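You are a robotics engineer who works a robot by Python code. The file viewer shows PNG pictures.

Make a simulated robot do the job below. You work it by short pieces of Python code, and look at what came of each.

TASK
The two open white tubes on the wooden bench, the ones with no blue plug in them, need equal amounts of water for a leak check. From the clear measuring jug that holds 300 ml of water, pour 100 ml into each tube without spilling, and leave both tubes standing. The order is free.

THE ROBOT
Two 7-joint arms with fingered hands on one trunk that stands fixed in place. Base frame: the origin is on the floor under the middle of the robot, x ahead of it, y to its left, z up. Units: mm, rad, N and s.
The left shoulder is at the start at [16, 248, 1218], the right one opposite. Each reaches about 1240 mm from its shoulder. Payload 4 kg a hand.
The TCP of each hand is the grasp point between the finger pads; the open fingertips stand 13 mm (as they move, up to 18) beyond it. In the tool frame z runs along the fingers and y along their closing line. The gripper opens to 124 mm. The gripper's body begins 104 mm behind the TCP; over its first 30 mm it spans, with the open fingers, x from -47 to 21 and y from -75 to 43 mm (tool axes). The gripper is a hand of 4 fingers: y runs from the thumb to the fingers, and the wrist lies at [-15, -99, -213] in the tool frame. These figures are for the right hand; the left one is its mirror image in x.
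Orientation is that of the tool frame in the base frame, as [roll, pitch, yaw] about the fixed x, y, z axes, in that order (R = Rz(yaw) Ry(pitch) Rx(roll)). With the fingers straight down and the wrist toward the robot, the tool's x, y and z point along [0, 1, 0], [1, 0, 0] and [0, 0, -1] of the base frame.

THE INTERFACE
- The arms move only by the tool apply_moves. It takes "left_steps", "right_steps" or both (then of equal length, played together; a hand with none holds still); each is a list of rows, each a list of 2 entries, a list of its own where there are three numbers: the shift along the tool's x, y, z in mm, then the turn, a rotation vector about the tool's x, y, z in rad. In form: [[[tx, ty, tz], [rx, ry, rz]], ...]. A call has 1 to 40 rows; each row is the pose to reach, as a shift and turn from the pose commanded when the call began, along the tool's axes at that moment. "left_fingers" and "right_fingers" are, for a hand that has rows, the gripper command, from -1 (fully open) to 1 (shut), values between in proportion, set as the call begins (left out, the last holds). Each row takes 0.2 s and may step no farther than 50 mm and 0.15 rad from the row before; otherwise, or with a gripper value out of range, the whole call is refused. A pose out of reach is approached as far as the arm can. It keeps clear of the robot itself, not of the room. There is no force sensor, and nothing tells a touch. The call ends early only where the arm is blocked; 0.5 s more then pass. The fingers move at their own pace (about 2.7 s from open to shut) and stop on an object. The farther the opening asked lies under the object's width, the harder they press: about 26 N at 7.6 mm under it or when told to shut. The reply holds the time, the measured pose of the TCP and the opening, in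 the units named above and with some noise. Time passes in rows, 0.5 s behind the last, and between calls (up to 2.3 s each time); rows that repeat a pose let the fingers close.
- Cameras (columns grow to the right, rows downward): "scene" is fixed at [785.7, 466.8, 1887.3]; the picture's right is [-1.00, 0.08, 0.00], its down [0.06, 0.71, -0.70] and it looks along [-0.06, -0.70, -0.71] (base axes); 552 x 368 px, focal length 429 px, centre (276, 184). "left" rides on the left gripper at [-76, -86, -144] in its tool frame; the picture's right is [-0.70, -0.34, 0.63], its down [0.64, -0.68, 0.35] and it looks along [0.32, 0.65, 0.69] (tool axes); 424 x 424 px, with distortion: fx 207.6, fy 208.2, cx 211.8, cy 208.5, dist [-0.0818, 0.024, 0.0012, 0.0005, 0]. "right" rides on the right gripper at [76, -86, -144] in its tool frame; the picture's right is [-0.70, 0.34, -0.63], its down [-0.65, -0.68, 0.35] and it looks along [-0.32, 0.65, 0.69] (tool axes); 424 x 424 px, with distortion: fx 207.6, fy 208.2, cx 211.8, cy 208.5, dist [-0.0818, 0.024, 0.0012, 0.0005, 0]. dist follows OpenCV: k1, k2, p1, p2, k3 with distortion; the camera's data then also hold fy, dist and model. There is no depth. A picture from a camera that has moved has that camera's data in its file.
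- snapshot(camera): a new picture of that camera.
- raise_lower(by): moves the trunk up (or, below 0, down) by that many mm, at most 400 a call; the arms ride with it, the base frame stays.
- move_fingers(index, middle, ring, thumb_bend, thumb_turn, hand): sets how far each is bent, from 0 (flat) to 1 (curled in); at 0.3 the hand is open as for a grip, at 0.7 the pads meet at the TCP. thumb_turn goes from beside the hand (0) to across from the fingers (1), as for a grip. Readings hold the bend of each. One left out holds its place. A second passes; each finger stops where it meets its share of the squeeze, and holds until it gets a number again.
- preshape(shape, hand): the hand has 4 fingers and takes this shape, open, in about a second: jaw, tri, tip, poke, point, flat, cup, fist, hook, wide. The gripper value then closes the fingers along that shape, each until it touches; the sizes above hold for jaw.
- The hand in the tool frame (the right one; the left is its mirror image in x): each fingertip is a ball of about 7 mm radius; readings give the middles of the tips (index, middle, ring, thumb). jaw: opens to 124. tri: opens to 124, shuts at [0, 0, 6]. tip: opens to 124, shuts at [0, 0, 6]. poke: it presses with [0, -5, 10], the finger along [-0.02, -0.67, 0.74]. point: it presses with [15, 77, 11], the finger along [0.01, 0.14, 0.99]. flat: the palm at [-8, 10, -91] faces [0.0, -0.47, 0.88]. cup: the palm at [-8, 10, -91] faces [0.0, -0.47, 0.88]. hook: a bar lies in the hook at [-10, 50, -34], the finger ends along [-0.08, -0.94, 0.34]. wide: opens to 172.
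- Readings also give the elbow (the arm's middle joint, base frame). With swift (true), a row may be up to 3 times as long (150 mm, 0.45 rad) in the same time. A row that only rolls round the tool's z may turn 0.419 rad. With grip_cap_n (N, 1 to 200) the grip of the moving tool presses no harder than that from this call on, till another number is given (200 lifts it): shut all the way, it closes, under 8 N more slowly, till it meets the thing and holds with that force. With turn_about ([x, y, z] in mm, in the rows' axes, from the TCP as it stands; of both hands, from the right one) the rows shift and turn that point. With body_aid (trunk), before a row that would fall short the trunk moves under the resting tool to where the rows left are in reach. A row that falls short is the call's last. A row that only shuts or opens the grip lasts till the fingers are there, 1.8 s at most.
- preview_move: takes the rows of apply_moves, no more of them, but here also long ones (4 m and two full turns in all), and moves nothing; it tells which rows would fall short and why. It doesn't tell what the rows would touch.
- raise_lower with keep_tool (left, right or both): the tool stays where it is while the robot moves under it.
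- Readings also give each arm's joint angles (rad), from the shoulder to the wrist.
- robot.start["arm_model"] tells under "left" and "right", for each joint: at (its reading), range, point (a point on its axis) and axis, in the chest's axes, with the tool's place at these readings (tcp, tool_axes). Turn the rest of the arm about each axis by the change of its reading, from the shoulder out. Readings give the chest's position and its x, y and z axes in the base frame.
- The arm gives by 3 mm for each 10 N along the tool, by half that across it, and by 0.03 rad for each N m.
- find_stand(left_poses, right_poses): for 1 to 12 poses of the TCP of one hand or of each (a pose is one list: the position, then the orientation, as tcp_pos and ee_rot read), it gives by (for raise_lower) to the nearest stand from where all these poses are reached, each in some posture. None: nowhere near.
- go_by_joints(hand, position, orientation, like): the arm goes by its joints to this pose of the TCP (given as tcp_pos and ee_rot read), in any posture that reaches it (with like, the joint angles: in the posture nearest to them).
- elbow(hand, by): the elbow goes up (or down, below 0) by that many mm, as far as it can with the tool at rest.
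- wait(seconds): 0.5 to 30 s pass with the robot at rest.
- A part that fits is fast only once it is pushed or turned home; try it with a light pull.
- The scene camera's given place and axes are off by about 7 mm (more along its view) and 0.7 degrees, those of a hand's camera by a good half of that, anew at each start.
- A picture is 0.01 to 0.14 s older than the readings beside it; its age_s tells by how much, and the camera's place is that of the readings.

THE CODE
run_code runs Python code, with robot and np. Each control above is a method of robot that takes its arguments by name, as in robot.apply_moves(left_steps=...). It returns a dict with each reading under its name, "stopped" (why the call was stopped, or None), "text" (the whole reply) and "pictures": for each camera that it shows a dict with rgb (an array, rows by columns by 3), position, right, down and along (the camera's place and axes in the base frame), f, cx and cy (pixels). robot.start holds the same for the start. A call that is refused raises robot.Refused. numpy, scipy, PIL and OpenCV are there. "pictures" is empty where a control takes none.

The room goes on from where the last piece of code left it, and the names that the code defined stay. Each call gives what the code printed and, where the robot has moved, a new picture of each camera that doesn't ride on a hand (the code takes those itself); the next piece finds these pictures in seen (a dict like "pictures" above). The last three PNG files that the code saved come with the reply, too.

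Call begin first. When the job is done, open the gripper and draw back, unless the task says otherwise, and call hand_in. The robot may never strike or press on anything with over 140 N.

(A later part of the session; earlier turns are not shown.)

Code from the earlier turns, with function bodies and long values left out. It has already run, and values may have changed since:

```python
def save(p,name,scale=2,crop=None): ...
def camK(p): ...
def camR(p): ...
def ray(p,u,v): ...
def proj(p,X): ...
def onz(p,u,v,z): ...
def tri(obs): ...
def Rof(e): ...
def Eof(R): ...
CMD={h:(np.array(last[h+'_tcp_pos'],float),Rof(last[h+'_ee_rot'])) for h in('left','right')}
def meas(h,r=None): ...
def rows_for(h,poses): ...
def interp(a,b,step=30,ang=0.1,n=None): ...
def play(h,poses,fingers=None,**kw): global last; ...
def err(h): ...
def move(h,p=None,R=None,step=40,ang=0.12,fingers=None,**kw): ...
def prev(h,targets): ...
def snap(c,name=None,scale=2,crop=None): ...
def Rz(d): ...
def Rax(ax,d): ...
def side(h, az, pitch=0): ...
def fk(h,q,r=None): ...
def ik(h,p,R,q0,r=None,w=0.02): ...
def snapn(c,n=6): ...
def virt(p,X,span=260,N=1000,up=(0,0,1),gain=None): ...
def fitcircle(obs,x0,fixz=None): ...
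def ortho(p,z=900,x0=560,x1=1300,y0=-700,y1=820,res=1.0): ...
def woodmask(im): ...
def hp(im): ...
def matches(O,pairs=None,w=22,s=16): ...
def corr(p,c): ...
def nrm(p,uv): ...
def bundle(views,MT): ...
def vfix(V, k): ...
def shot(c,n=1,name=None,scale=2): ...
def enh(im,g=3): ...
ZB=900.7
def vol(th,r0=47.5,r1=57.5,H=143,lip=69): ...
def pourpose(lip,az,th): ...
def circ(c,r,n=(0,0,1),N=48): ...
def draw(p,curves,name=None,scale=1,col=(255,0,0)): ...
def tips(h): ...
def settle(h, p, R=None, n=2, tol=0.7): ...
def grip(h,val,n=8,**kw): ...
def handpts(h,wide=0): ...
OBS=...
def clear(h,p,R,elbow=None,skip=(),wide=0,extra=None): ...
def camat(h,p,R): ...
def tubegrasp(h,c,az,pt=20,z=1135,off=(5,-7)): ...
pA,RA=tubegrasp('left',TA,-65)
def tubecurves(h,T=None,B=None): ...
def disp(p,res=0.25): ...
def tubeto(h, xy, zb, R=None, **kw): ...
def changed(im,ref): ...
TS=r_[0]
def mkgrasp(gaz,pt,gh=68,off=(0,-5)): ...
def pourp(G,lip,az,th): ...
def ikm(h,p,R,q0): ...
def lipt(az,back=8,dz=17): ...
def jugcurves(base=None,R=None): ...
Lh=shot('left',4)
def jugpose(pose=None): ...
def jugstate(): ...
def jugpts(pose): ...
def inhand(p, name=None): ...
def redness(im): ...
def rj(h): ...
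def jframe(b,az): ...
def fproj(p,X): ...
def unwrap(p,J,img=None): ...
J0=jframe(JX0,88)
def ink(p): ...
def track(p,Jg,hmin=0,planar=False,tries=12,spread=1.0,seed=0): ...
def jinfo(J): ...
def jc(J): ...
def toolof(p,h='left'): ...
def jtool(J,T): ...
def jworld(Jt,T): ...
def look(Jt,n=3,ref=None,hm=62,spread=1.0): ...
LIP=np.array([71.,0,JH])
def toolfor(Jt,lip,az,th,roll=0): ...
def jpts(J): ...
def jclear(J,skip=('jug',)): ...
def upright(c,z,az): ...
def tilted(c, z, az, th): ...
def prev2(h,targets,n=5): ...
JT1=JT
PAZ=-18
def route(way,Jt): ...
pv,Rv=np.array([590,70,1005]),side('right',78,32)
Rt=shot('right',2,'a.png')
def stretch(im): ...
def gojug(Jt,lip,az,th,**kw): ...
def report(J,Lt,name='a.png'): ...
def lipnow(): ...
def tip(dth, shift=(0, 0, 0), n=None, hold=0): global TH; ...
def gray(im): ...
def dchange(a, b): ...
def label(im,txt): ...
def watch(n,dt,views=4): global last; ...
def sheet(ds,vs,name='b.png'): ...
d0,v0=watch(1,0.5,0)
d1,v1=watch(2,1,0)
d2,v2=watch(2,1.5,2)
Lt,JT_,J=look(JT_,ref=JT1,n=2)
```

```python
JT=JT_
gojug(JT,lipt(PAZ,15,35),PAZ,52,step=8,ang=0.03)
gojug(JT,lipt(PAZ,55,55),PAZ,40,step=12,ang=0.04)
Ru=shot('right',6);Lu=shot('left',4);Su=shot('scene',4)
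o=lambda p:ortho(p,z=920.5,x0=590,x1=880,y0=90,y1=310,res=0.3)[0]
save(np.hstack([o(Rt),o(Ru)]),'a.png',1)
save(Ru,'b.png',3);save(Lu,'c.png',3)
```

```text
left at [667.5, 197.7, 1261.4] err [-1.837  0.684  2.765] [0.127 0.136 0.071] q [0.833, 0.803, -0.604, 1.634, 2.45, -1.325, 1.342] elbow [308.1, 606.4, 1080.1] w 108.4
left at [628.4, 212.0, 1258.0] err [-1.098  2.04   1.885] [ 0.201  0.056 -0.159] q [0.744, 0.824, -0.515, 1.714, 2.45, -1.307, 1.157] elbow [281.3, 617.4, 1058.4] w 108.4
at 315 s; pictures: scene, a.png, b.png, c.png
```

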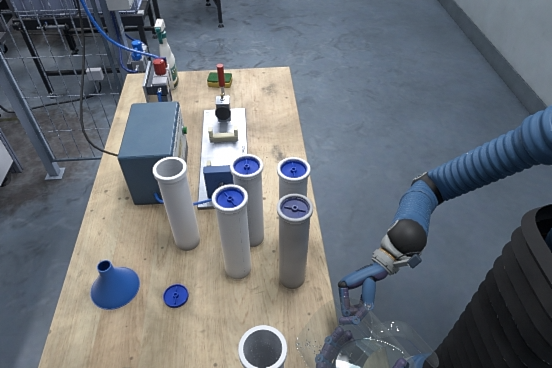

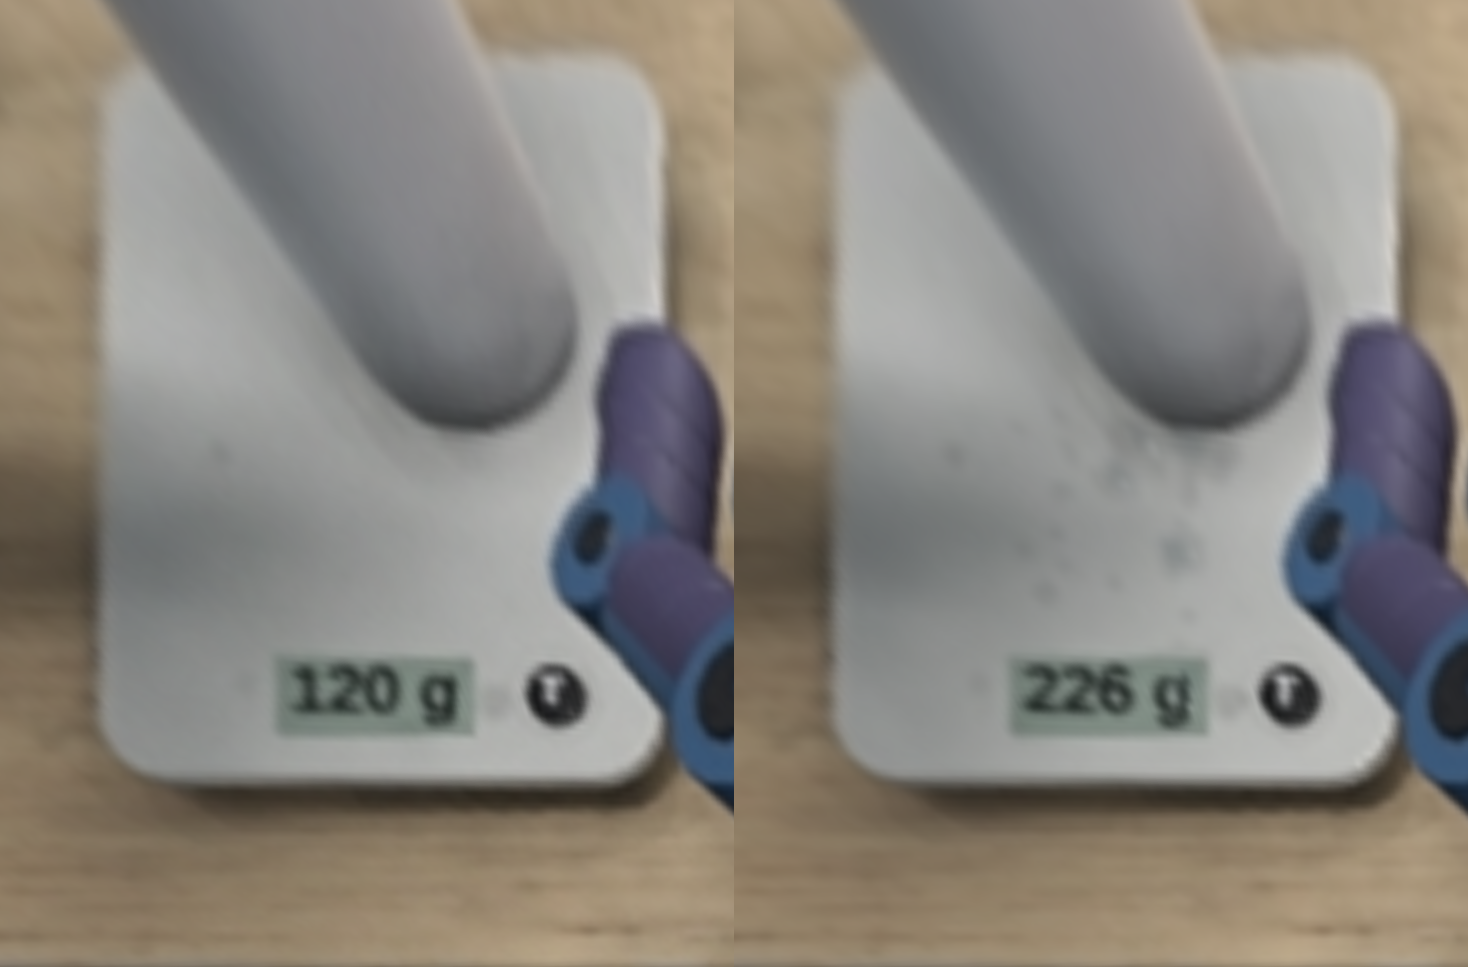

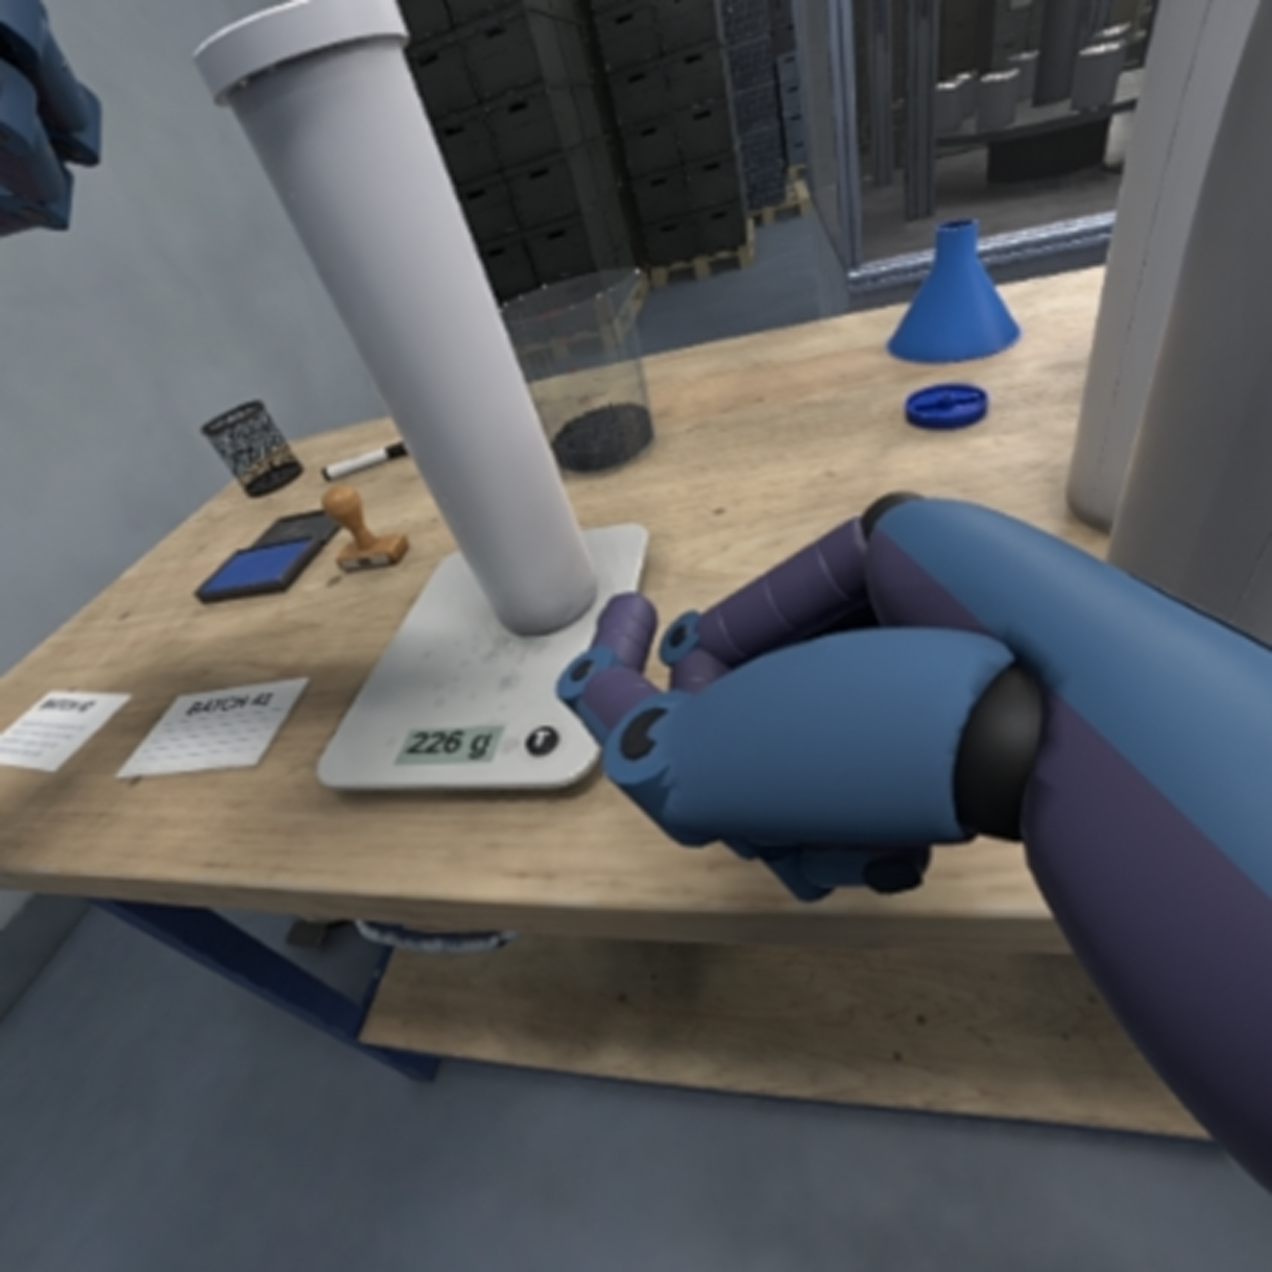

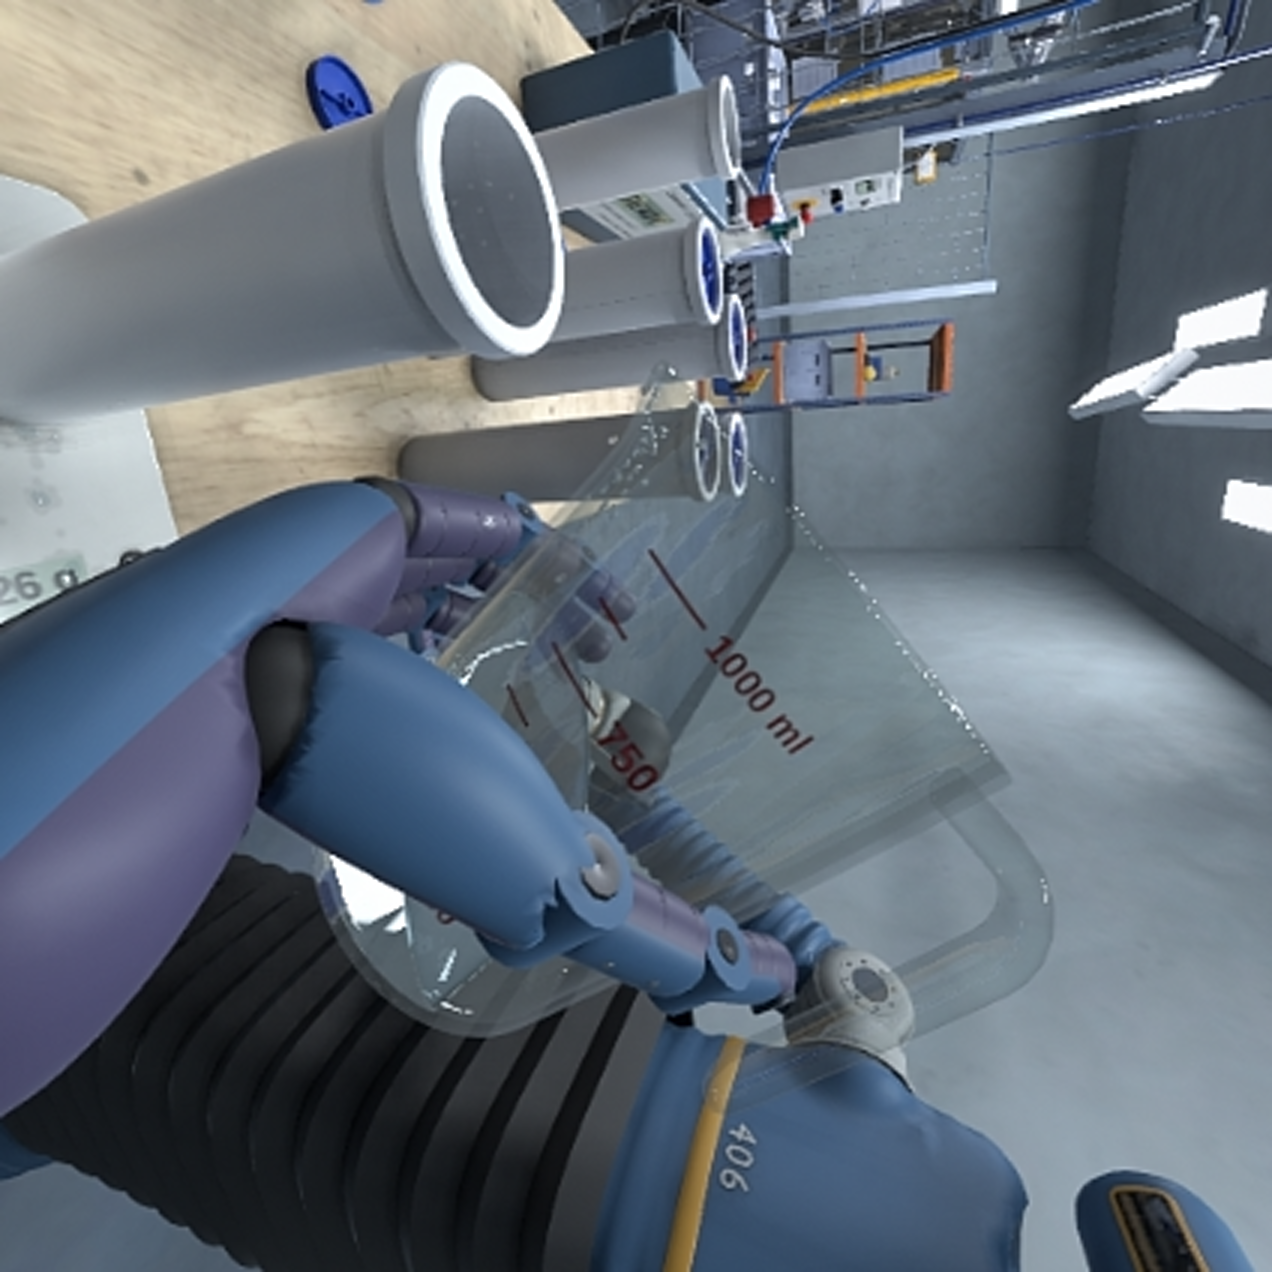

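```python
RVIEW=(pv,Rv)
move('right',[550,20,1040],Rv,step=25);move('right',[530,-100,1150],Rv);move('right',[520,-250,1300],side('right',90,40))
way=[tilted([625,200],1290,PAZ,30),tilted([630,120],1280,30,27),tilted([650,60],1200,65,22),tilted([680,40],1050,80,5),upright([705,22],945,88)]
c=route(way,JT)
if prev2('left',way,7) and c>15:
    for w in way: move('left',*w,step=20,ang=0.06)
Lt,JT_,J=look(JT_,ref=JT1,n=3,spread=1.5)
draw(virt(Lt,J[0]+J[1][:,2]*75,span=230,gain=1.5),jc(J),'a.png')
```

```text
right at [548.7, 19.2, 1040.3] err [-1.3 -0.8  0.3] [0.    0.08  0.048] q [0.358, 0.546, -0.649, 2.377, -2.789, 1.126, -1.517] elbow [197.1, -500.6, 893.1] w 0.1
right at [529.1, -100.0, 1152.1] err [-0.9  0.   2.1] [0.    0.08  0.048] q [0.424, 0.805, -0.396, 2.508, -2.416, 1.164, -1.489] elbow [192.4, -610.7, 984.9] w 0.1
right at [517.9, -252.7, 1302.7] err [-2.1 -2.7  2.7] [ 0.019 -0.059  0.114] q [0.585, 1.141, -0.089, 2.344, -1.614, 1.175, -1.899] elbow [158.8, -719.7, 1145.0] w 0.1
hand {'A': 45, 'scale': 50, 'P2': 51, 'bench': 53} jug {'A': 56, 'P2': 24, 'scale': 27}
every row is in reach
left at [616.5, 195.0, 1305.5] err [-1.245  2.599  2.724] [-0.089  0.     0.162] q [0.778, 0.798, -0.478, 1.758, 2.442, -1.265, 1.082] elbow [298.1, 606.3, 1068.9] w 108.1
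left at [629.8, 110.5, 1294.0] err [-0.419  1.308  1.48 ] [0.224 0.004 0.025] q [0.75, 1.011, -0.696, 2.229, 1.082, -0.377, 2.295] elbow [232.0, 675.2, 1112.1] w 108.0
left at [655.7, 52.6, 1212.0] err [-0.226  2.299 -0.018] [ 0.099  0.201 -0.119] q [0.393, 0.457, -0.527, 2.34, -0.093, -0.984, 2.618] elbow [222.4, 461.3, 882.4] w 107.8
left at [686.8, 30.1, 1062.3] err [-0.871  1.124  2.645] [-0.032  0.042 -0.079] q [0.22, 0.323, -0.618, 2.136, -0.696, -0.885, 2.609] elbow [150.9, 392.5, 828.0] w 110.2
left at [712.8, 13.8, 1020.4] err [-1.303  2.454  1.612] [-0.014  0.328  0.24 ] q [0.213, 0.218, -0.641, 2.007, -0.925, -0.93, 2.637] elbow [147.4, 338.9, 816.2] w 110.2
score 0.59 slip mm [ 1.8 -0.1  0.5] deg [-1.7  5.5  0. ] | world {'base': [703.1, 25.0, 947.4], 'lip': [707.4, 93.0, 1093.2], 'tilt': -0.8, 'roll': 1.4, 'az': 89.3}
at 336 s; pictures: scene, a.png
```

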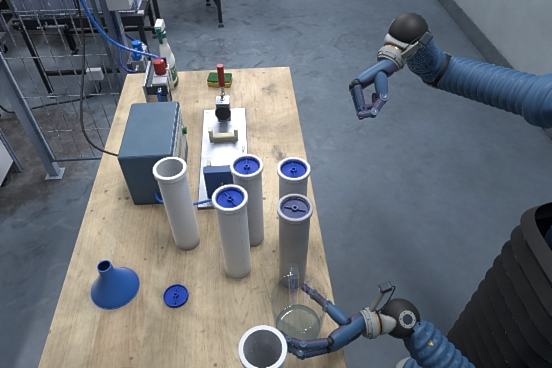

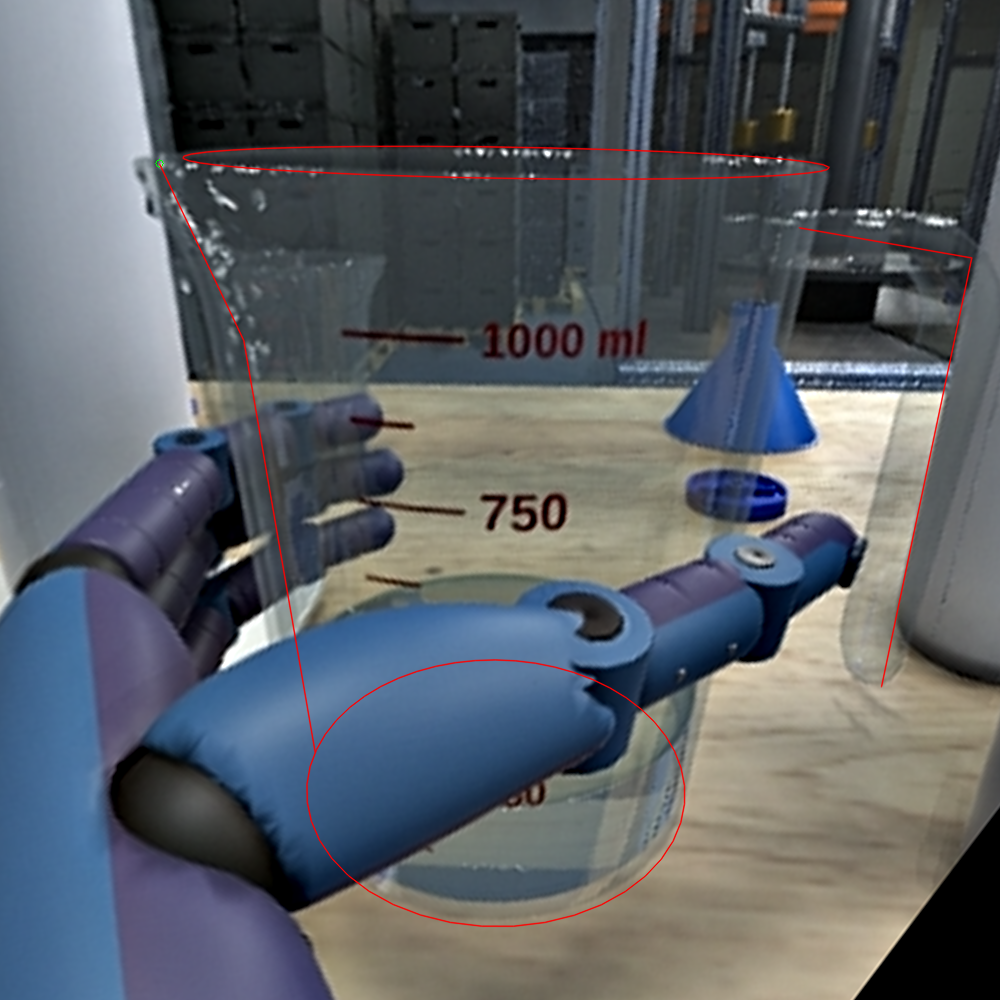

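```python
JT=JT_
def jugdown(Jt,c,az):
    T=toolfor(Jt,np.r_[c,ZB]+Rz(az)@LIP,az,0);print('hand clearance at set-down',clear('left',*T,skip=('jug',)),jclear(jworld(Jt,T)))
    e=err('left')[0]
    move('left',T[0]-e+[0,0,10],T[1],step=10)
    settle('left',T[0]+[0,0,6],T[1],n=1)
    p,Jn,J=look(Jt,n=2)
    move('left',CMD['left'][0]-[0,0,J[0][2]-ZB+0.5],step=3)
    return look(Jn,n=2)
p,Jn,J=jugdown(JT,[710,10],88)
```

```text
hand clearance at set-down {'A': 60, 'scale': 5, 'P2': 34, 'bench': 9} {'scale': 20, 'P2': 12}
left at [718.5, -1.5, 984.7] err [-1.075  1.742  1.472] [ 0.332 -0.029  0.414] q [0.195, 0.204, -0.654, 1.927, -1.031, -0.864, 2.756] elbow [140.8, 332.9, 812.5] w 110.2
left settled [718.9, -0.7, 981.4] [-0.054, 1.485, -0.617]
score 0.57 slip mm [ 0.6 -0.9 -0. ] deg [ 0.7  0.5 -0.5] | world {'base': [709.6, 8.7, 907.0], 'lip': [714.7, 78.9, 1051.8], 'tilt': 0.2, 'roll': 0.6, 'az': 87.1}
left at [718.1, -0.4, 974.4] err [-1.248  2.13   1.855] [0.169 0.053 0.406] q [0.187, 0.206, -0.651, 1.913, -1.042, -0.843, 2.782] elbow [133.0, 333.0, 809.9] w 110.7
score 0.57 slip mm [-2.5  0.6  0.5] deg [-0.3 -1.5  0.8] | world {'base': [711.1, 7.1, 902.5], 'lip': [711.5, 77.9, 1047.1], 'tilt': 0.3, 'roll': -1.1, 'az': 87.4}
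at 339 s; pictures: scene
```

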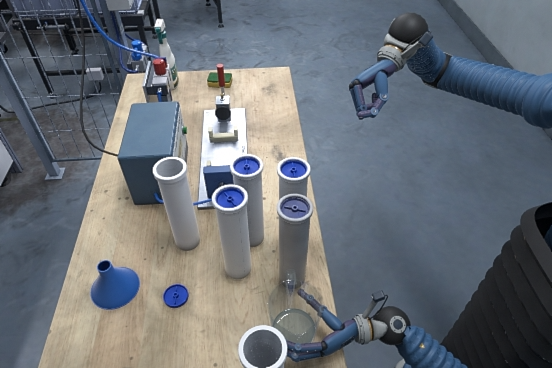

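```python
grip('left',-0.45,4);grip('left',-0.6,4)
p,R=CMD['left'];f=R[:,2].copy();f[2]=0;f/=np.linalg.norm(f)
move('left',p-45*f+[0,0,5],step=10)
move('left',p-115*f+[0,0,12],side('left',-32,8),step=20)
Lv=shot('left',6)
JB,s=track(Lv,jframe([711,8,ZB],87.5),0,True);print(jinfo(JB),s)
save(np.clip(np.hstack([unwrap(Lh,J0),unwrap(Lv,JB)]),0,255),'a.png',3)
draw(virt(Lv,JB[0]+[0,0,75],span=260,gain=1.5),jc(JB),'b.png')
```

```text
left width 126.7 [0.29, 0.3, 0.3, 0.21, 0.98] [[-9.6, 71.3, 2.9], [8.6, 70.9, 4.5], [25.6, 69.9, -0.5], [-0.2, -68.8, 1.0]] [719.5, -1.2, 975.8]
left width 138.3 [0.27, 0.27, 0.26, 0.37, 0.97] [[-8.8, 75.9, 1.6], [9.5, 75.8, 0.8], [26.6, 77.0, -2.8], [0.7, -75.8, -2.7]] [719.4, -1.3, 975.8]
left at [680.7, 23.7, 980.0] err [-0.755  1.958  2.455] [0.374 0.051 0.298] q [0.127, 0.265, -0.648, 2.012, -1.026, -0.864, 2.77] elbow [104.9, 360.8, 809.7] w 138.3
left at [622.5, 61.3, 987.2] err [-0.011  1.801  2.655] [-0.064  0.118 -0.031] q [0.082, 0.367, -0.648, 2.225, -0.759, -1.07, 2.449] elbow [79.2, 415.5, 819.1] w 138.3
{'base': array([710.9,  10. , 900.7]), 'lip': array([ 712.6,   80. , 1045.7]), 'tilt': np.float64(-0.0), 'roll': np.float64(0.0), 'az': np.float64(88.6)} 0.48999602
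at 346 s; pictures: scene, a.png, b.png
```

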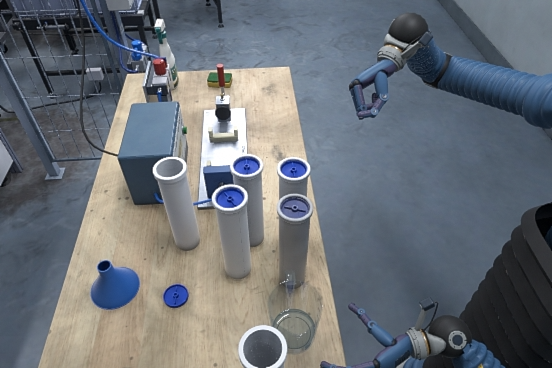

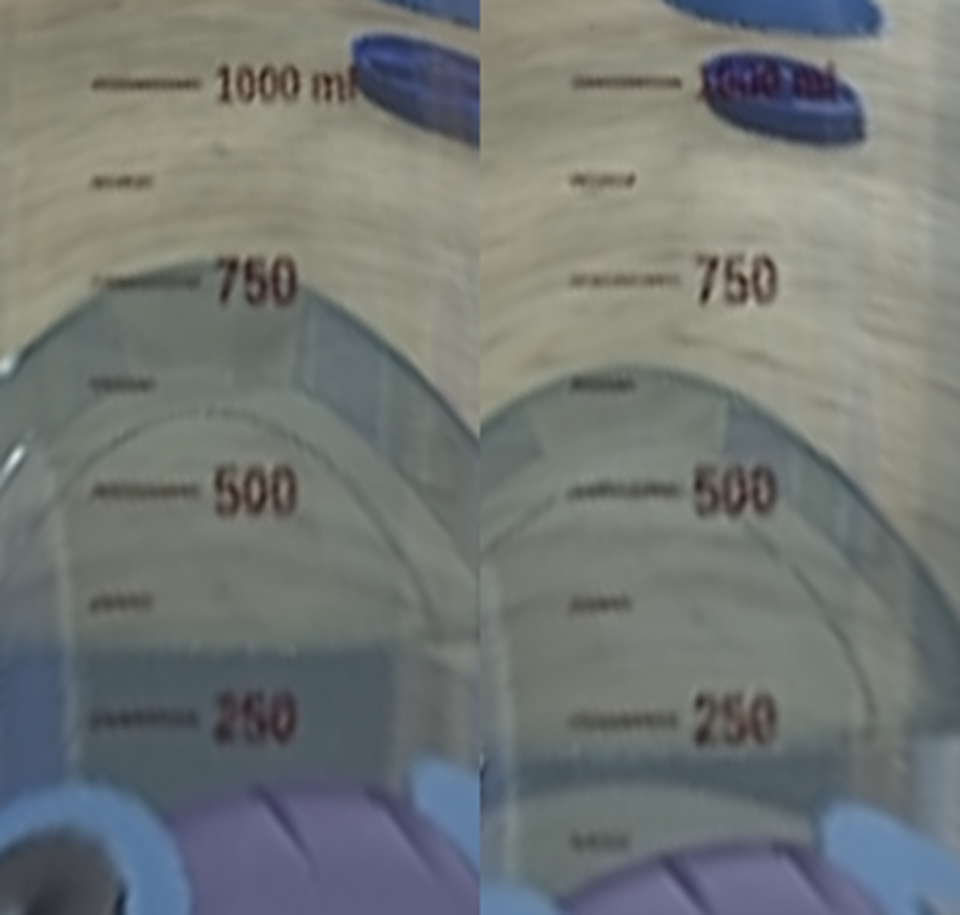

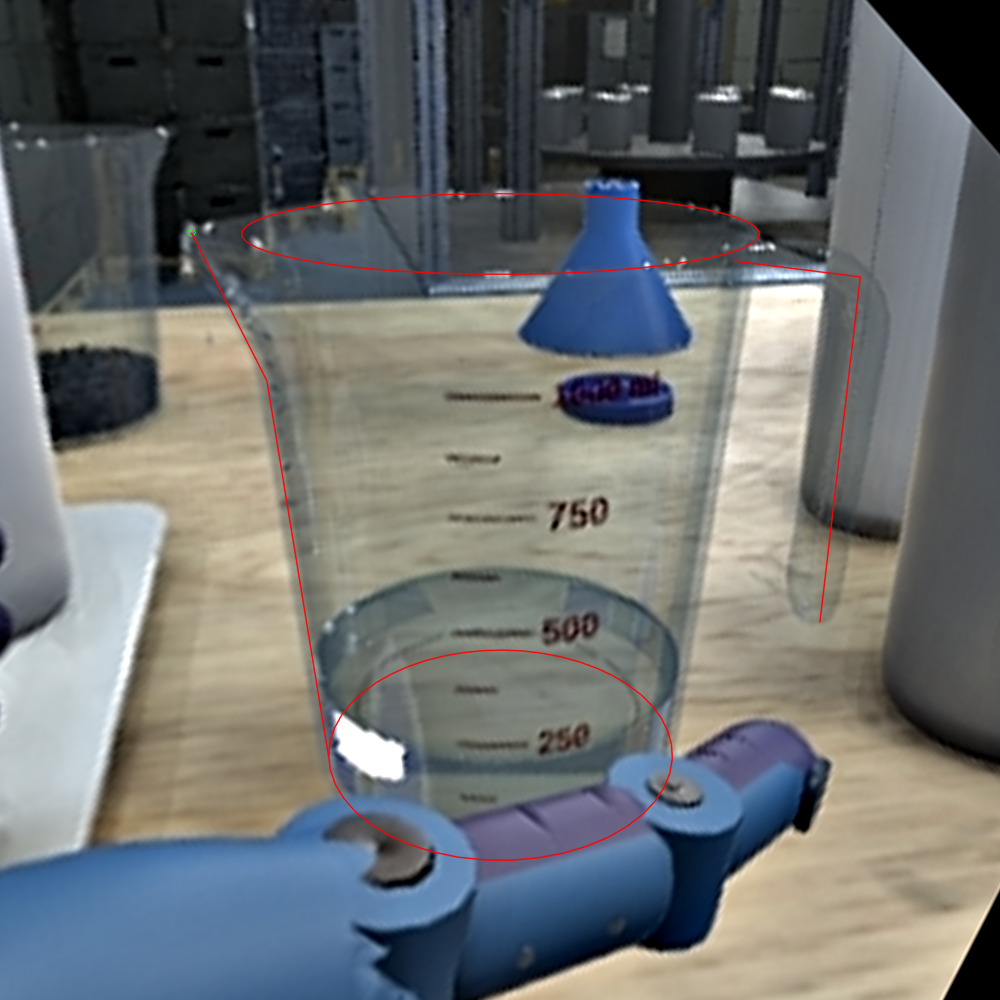

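```python
JX=JB[0].copy();OBS['jug']=(JX[:2],62,1046)
def hroute(h,way,wide=0,skip=()):
    a=CMD[h];m={}
    for w in way:
        w=(np.array(w[0],float),w[1])
        for T in interp(a,w,n=10):
            for k,v in clear(h,*T,wide=wide,skip=skip).items(): m[k]=min(v,m.get(k,999))
        a=w
    print(h,'route clearance',m);return m
pS,RS=tubegrasp('left',TS,-65,z=1154)
way=[(np.array([605,90,1120.]),side('left',-45,18)),(np.array([660,270,1180.]),RS),(pS-100*RS[:,2],RS)]
m=hroute('left',way,wide=8)
if prev2('left',way+[(pS,RS),(pS+[0,0,40],RS),(pA+[0,120,60],RA),(pA+[0,0,60],RA),(pA,RA)],5) and min(m.values())>15:
    move('left',*way[0]);last=robot.preshape(shape='jaw',hand='left')
    for w in way[1:]: move('left',*w)
    grip('left',-1,3)
Lw=shot('left',3);Sw=shot('scene',3)
save(np.hstack([draw(virt(p,TS,span=140,N=600),[circ(TS,31.5),circ(TS,40)]) for p in(Lw,Sw)]),'b.png',1)
```

```text
left route clearance {'jug': 48, 'scale': 30, 'bench': 50, 'A': 49}
every row is in reach
left at [604.4, 92.4, 1123.6] err [-0.6  2.4  3.6] [ 0.04  -0.15   0.345] q [0.333, 0.552, -0.565, 2.461, -0.133, -1.314, 2.119] elbow [186.2, 505.1, 893.2] w 138.3
left at [660.1, 269.9, 1180.0] err [ 0.1 -0.1  0. ] [-0.044 -0.077  0.19 ] q [0.375, 1.127, -0.325, 2.243, 0.768, -0.67, 1.868] elbow [128.4, 714.0, 1103.1] w 116.7
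left at [744.4, 247.4, 1190.0] err [-0.832  0.32   1.798] [-0.044 -0.077  0.19 ] q [0.604, 0.967, -0.473, 2.068, 0.801, -0.735, 1.749] elbow [210.9, 666.4, 1074.7] w 116.7
left width 116.7 [0.3, 0.3, 0.3, 0.21, 0.98] [[-8.1, 68.6, 5.5], [8.6, 68.9, 5.5], [25.3, 70.4, -0.4], [0.2, -69.0, 1.3]] [744.4, 246.9, 1192.0]
at 357 s; pictures: scene, b.png
```

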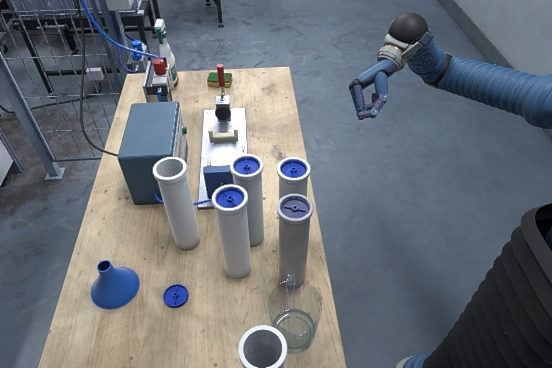

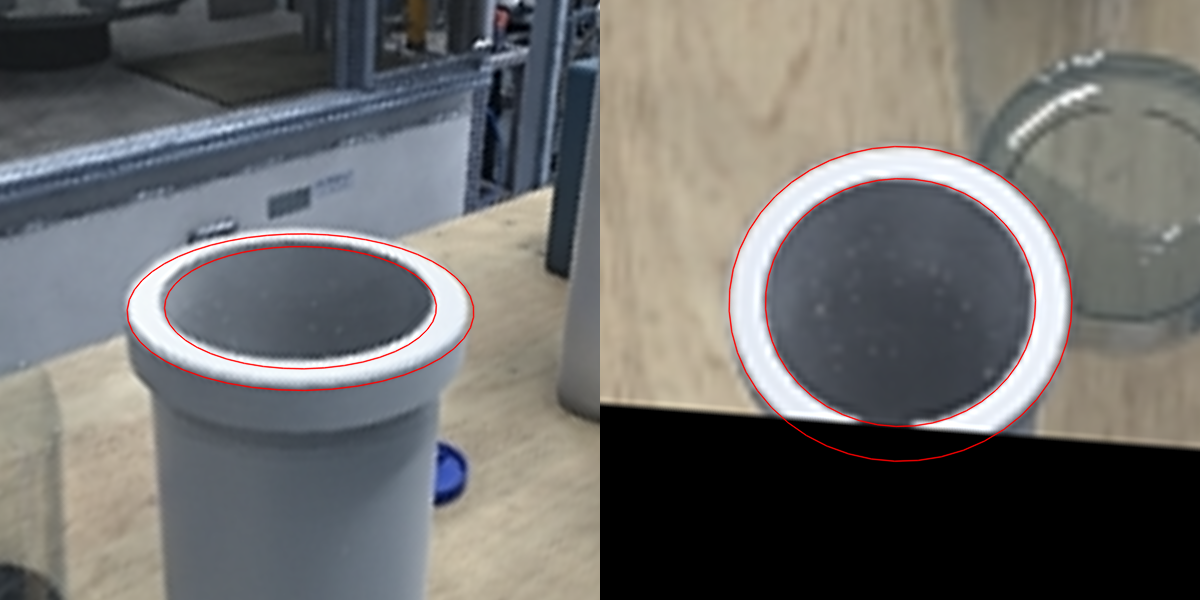

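```python
move('left',pS-err('left')[0],RS,step=20);settle('left',pS,RS)
grip('left',-0.55,4);grip('left',1,12,grip_cap_n=22)
pm,Rm=meas('left');GA2=(pm,Rm)
tubeT=Rm.T@(np.r_[TS[:2],1206]-pm);tubeB=Rm.T@(np.r_[TS[:2],919.7]-pm)
La=shot('left',2);ca=tubecurves('left')[0]
move('left',CMD['left'][0]+[0,0,30],step=8)
Lb=shot('left',2);cb,T,B=tubecurves('left');print(T,B)
save(np.hstack([draw(La,ca,scale=2),draw(Lb,cb,scale=2)]),'a.png',1)
```

```text
left at [784.0, 163.4, 1153.3] err [-1.778  1.305  3.098] [-0.044 -0.077  0.19 ] q [0.651, 0.768, -0.557, 1.998, 0.621, -0.796, 1.773] elbow [270.4, 593.8, 1021.5] w 116.7
left settled [786.0, 160.2, 1153.6] [3.138, 1.221, 2.006]
left width 97.6 [0.39, 0.39, 0.39, 0.38, 0.99] [[-8.6, 54.8, 4.9], [8.5, 55.3, 5.7], [26.2, 55.5, 0.6], [-0.9, -56.1, 3.4]] [786.1, 160.3, 1153.6]
left width 80.3 [0.48, 0.46, 0.46, 0.42, 1.0] [[-9.0, 41.7, 5.4], [9.6, 44.0, 4.9], [26.1, 45.7, 0.3], [-0.3, -47.0, 5.3]] [786.2, 160.4, 1153.8]
left at [785.3, 160.3, 1184.3] err [-1.969  0.774  2.298] [ 0.16  -0.046  0.222] q [0.698, 0.761, -0.55, 2.007, 0.649, -0.848, 1.772] elbow [288.8, 591.6, 1030.6] w 79.5
[ 785.901  170.339 1236.485] [784.423 169.97  950.189]
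at 371 s; pictures: scene, a.png
```

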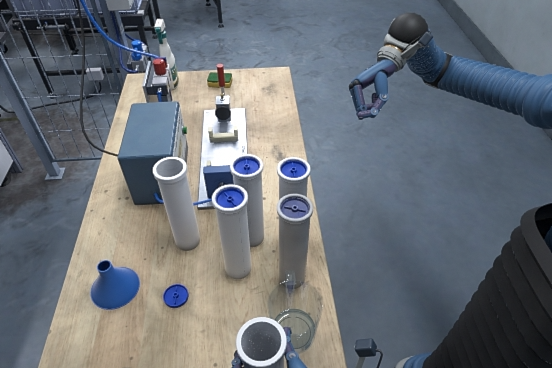

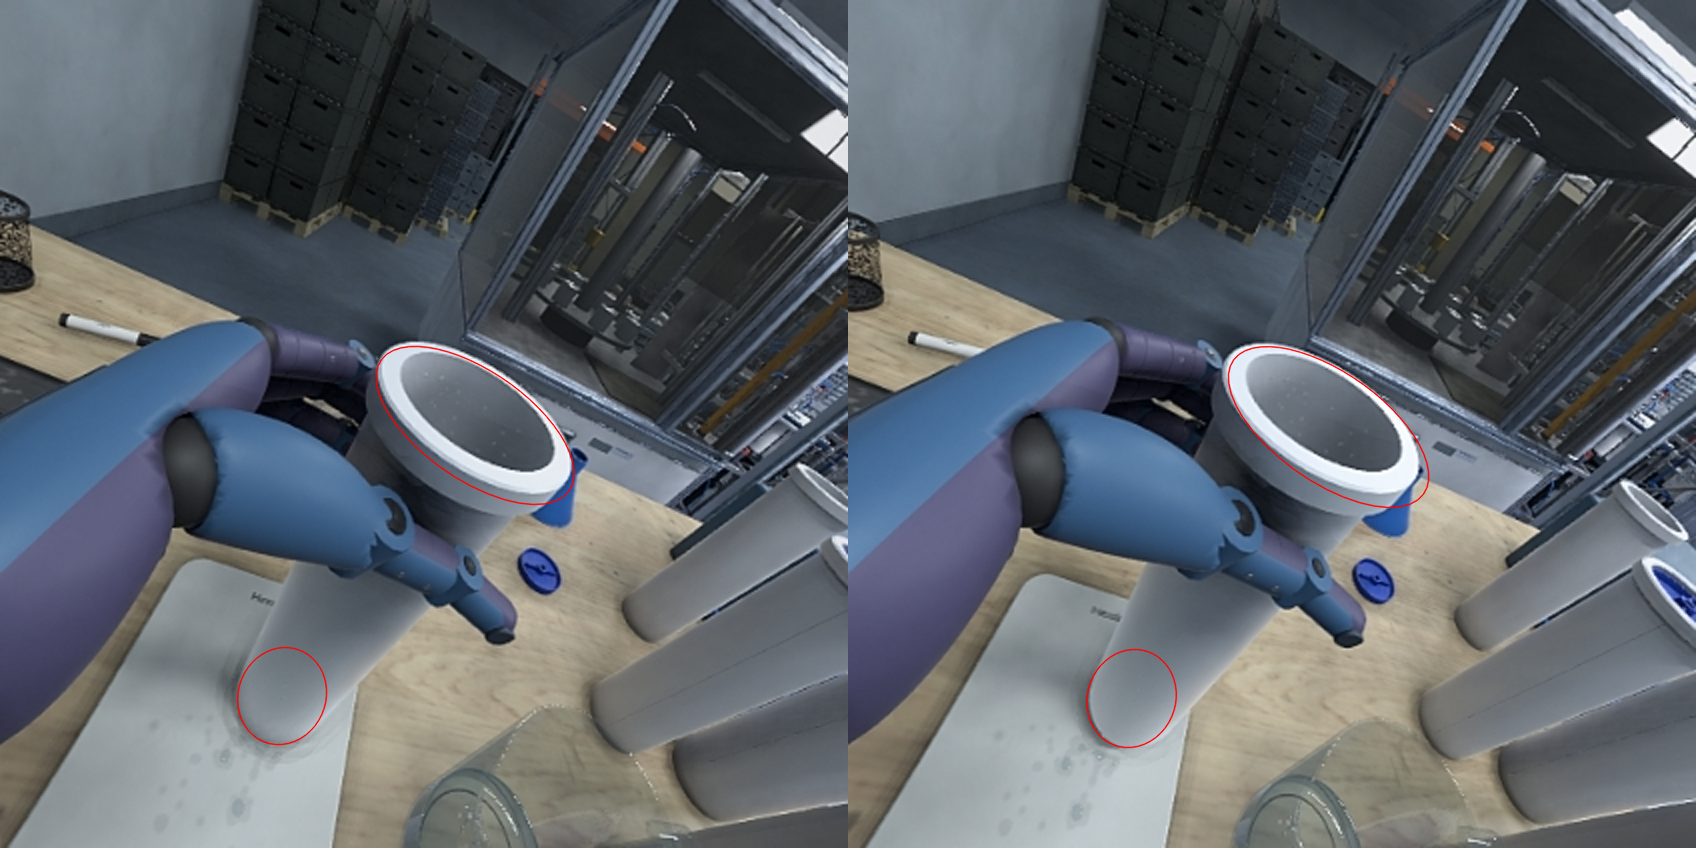

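```python
tubeto('left',[865,110],950,R=GA2[1],step=18)
tubeto('left',[859,-19],935,R=GA2[1],step=18)
tubeto('left',[859,-19],908,R=GA2[1],step=10)
Lb=shot('left',3);Sb=shot('scene',3);Rb=shot('right',3);cb,T,B=tubecurves('left');print(T,B)
draw(Lb,cb,'a.png',2)
save(np.hstack([draw(virt(p,(T+B)/2,span=400,N=800),cb) for p in(Sb,Rb)]),'b.png',1)
save(disp(Rb),'d.png',2)
```

```text
left at [865.7, 100.6, 1185.2] err [-0.951  1.347  3.398] [0.129 0.157 0.143] q [0.819, 0.593, -0.625, 1.81, 0.602, -0.843, 1.717] elbow [353.5, 519.8, 1026.9] w 79.2
left at [858.1, -27.8, 1167.1] err [-1.532  2.519  1.398] [ 0.012 -0.003 -0.046] q [0.824, 0.393, -0.695, 1.791, 0.368, -0.916, 1.817] elbow [388.7, 424.6, 994.0] w 78.5
left at [859.1, -29.7, 1140.7] err [-1.113  1.792 -0.002] [-0.052 -0.14  -0.235] q [0.791, 0.387, -0.695, 1.777, 0.346, -0.883, 1.812] elbow [377.9, 420.5, 985.0] w 78.5
[ 859.327  -19.67  1192.889] [860.01  -19.991 906.59 ]
at 377 s; pictures: scene, a.png, b.png, d.png
```

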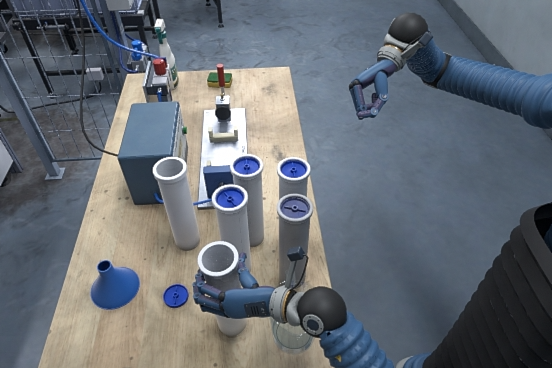

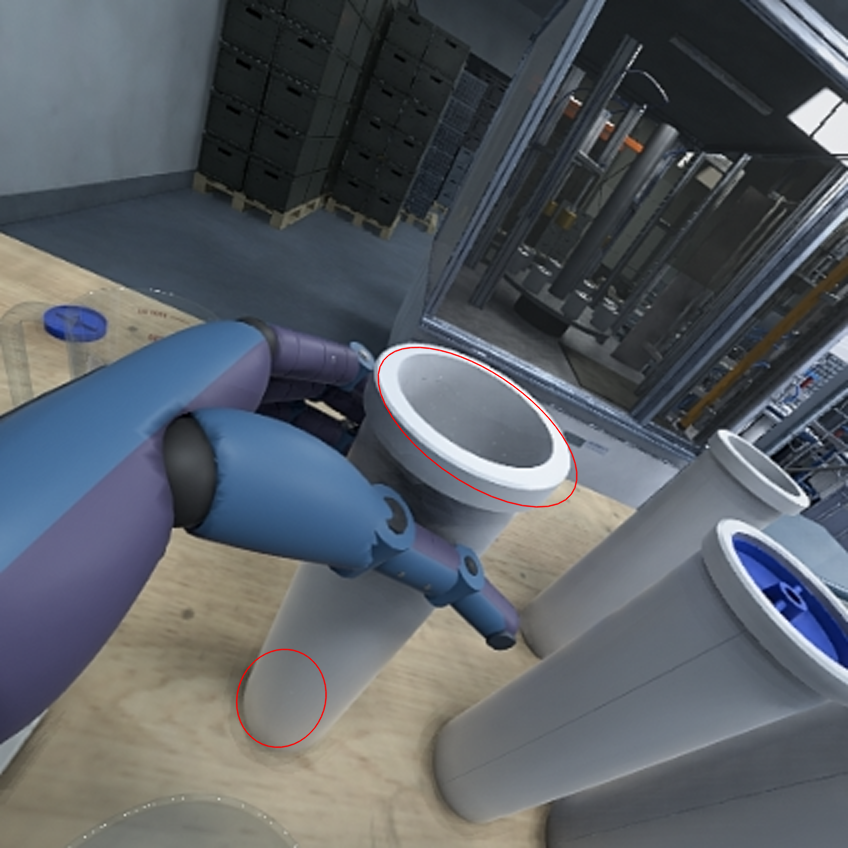

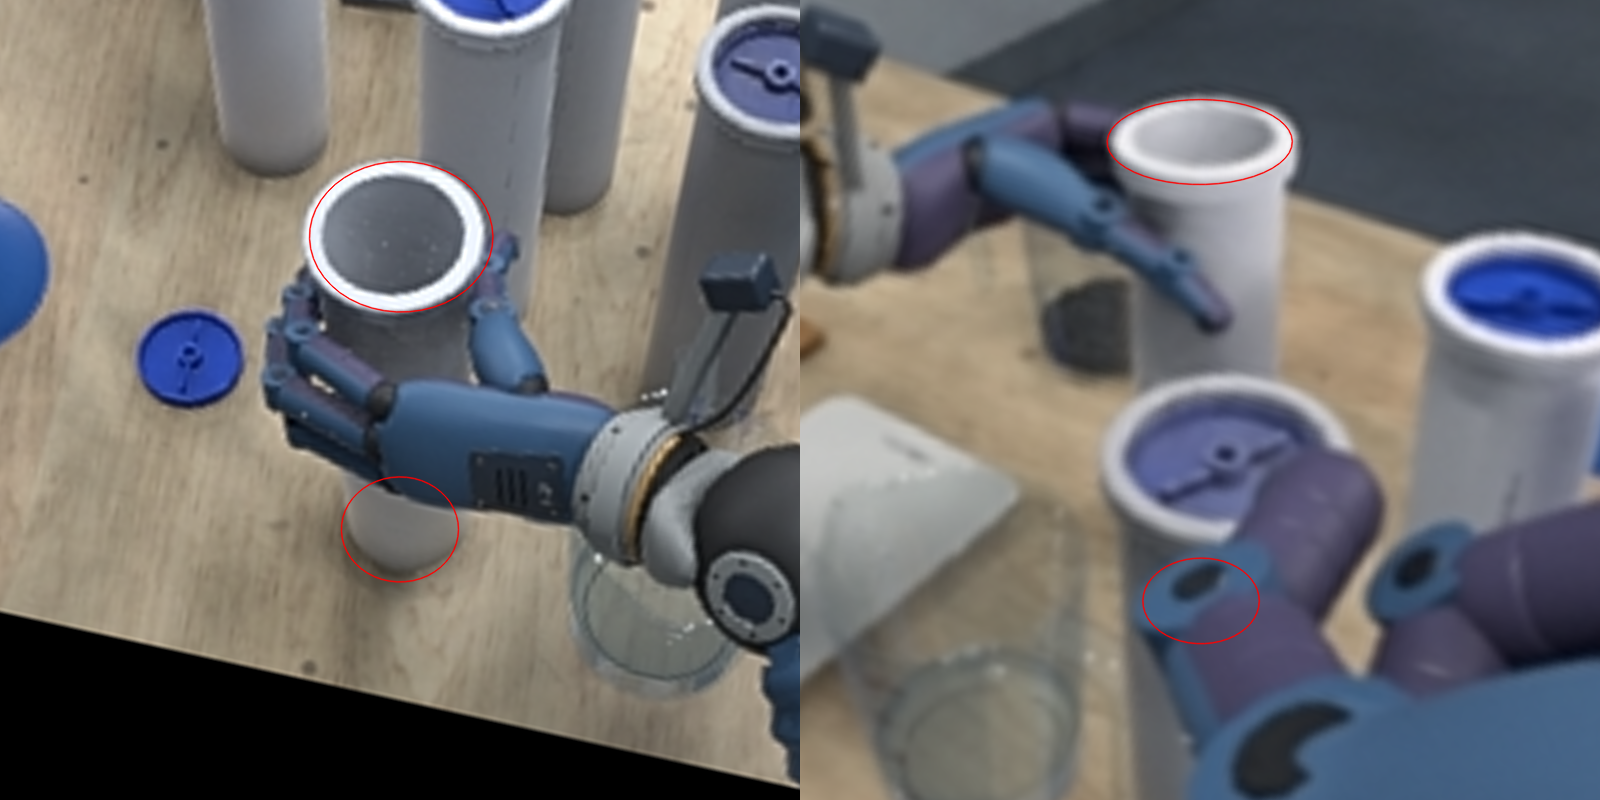

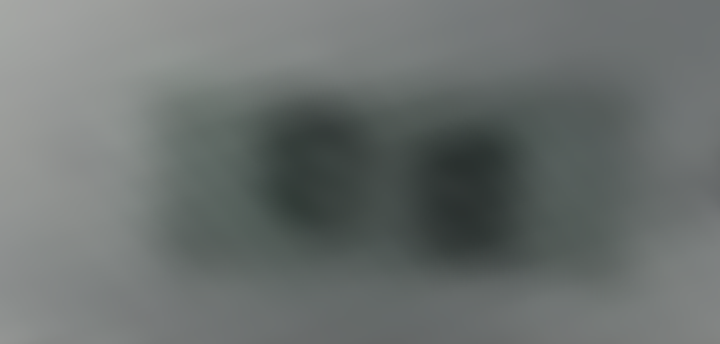

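```python
move('left',CMD['left'][0]-[0,0,7],step=3);print(tubecurves('left')[1:])
grip('left',-0.5,4);grip('left',-1,5)
p,R=CMD['left']
move('left',p-110*R[:,2],step=20)
Lx=shot('left',3);Sx=shot('scene',3)
TAn=np.array([860,-21,1186.])
Va,Vb=[virt(p,TAn,span=140,N=600) for p in(Lx,Sx)]
save(np.hstack([draw(v,[circ(TAn,31.5),circ(TAn,40)]) for v in(Va,Vb)]),'b.png',1)
move('left',[690,300,1040],side('left',-70,45))
Ly=shot('left',5)
save(ortho(Ly,z=920.5,x0=590,x1=880,y0=90,y1=310,res=0.25)[0],'a.png',1);save(Ly,'c.png',2)
```

```text
left at [859.2, -29.3, 1134.9] err [-1.013  2.192  1.198] [ 0.035 -0.337 -0.159] q [0.785, 0.391, -0.702, 1.773, 0.339, -0.871, 1.817] elbow [376.8, 423.6, 984.1] w 78.5
(array([ 859.235,  -19.349, 1187.105]), array([860.902, -19.234, 900.81 ]))
left width 92.3 [0.4, 0.4, 0.4, 0.4, 0.99] [[-8.0, 53.8, 4.7], [9.0, 53.3, 4.9], [26.6, 54.3, -0.3], [-0.7, -55.1, 3.5]] [859.2, -30.1, 1135.0]
left width 106.8 [0.3, 0.3, 0.3, 0.32, 0.98] [[-7.6, 68.6, 4.7], [8.8, 68.8, 5.4], [25.6, 69.0, 0.5], [0.0, -69.1, 0.4]] [859.2, -30.0, 1135.0]
left at [814.3, 62.6, 1172.4] err [-1.49   0.822  0.918] [ 0.093 -0.183 -0.081] q [0.754, 0.571, -0.628, 1.937, 0.478, -0.911, 1.808] elbow [340.4, 511.9, 1004.1] w 106.8
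left at [687.8, 301.0, 1041.9] err [-2.2  1.   1.9] [0.228 0.11  0.328] q [0.565, 1.145, -0.639, 2.091, 0.852, -0.817, 1.497] elbow [160.6, 712.9, 1128.1] w 106.8
at 397 s; pictures: scene, b.png, a.png, c.png
```

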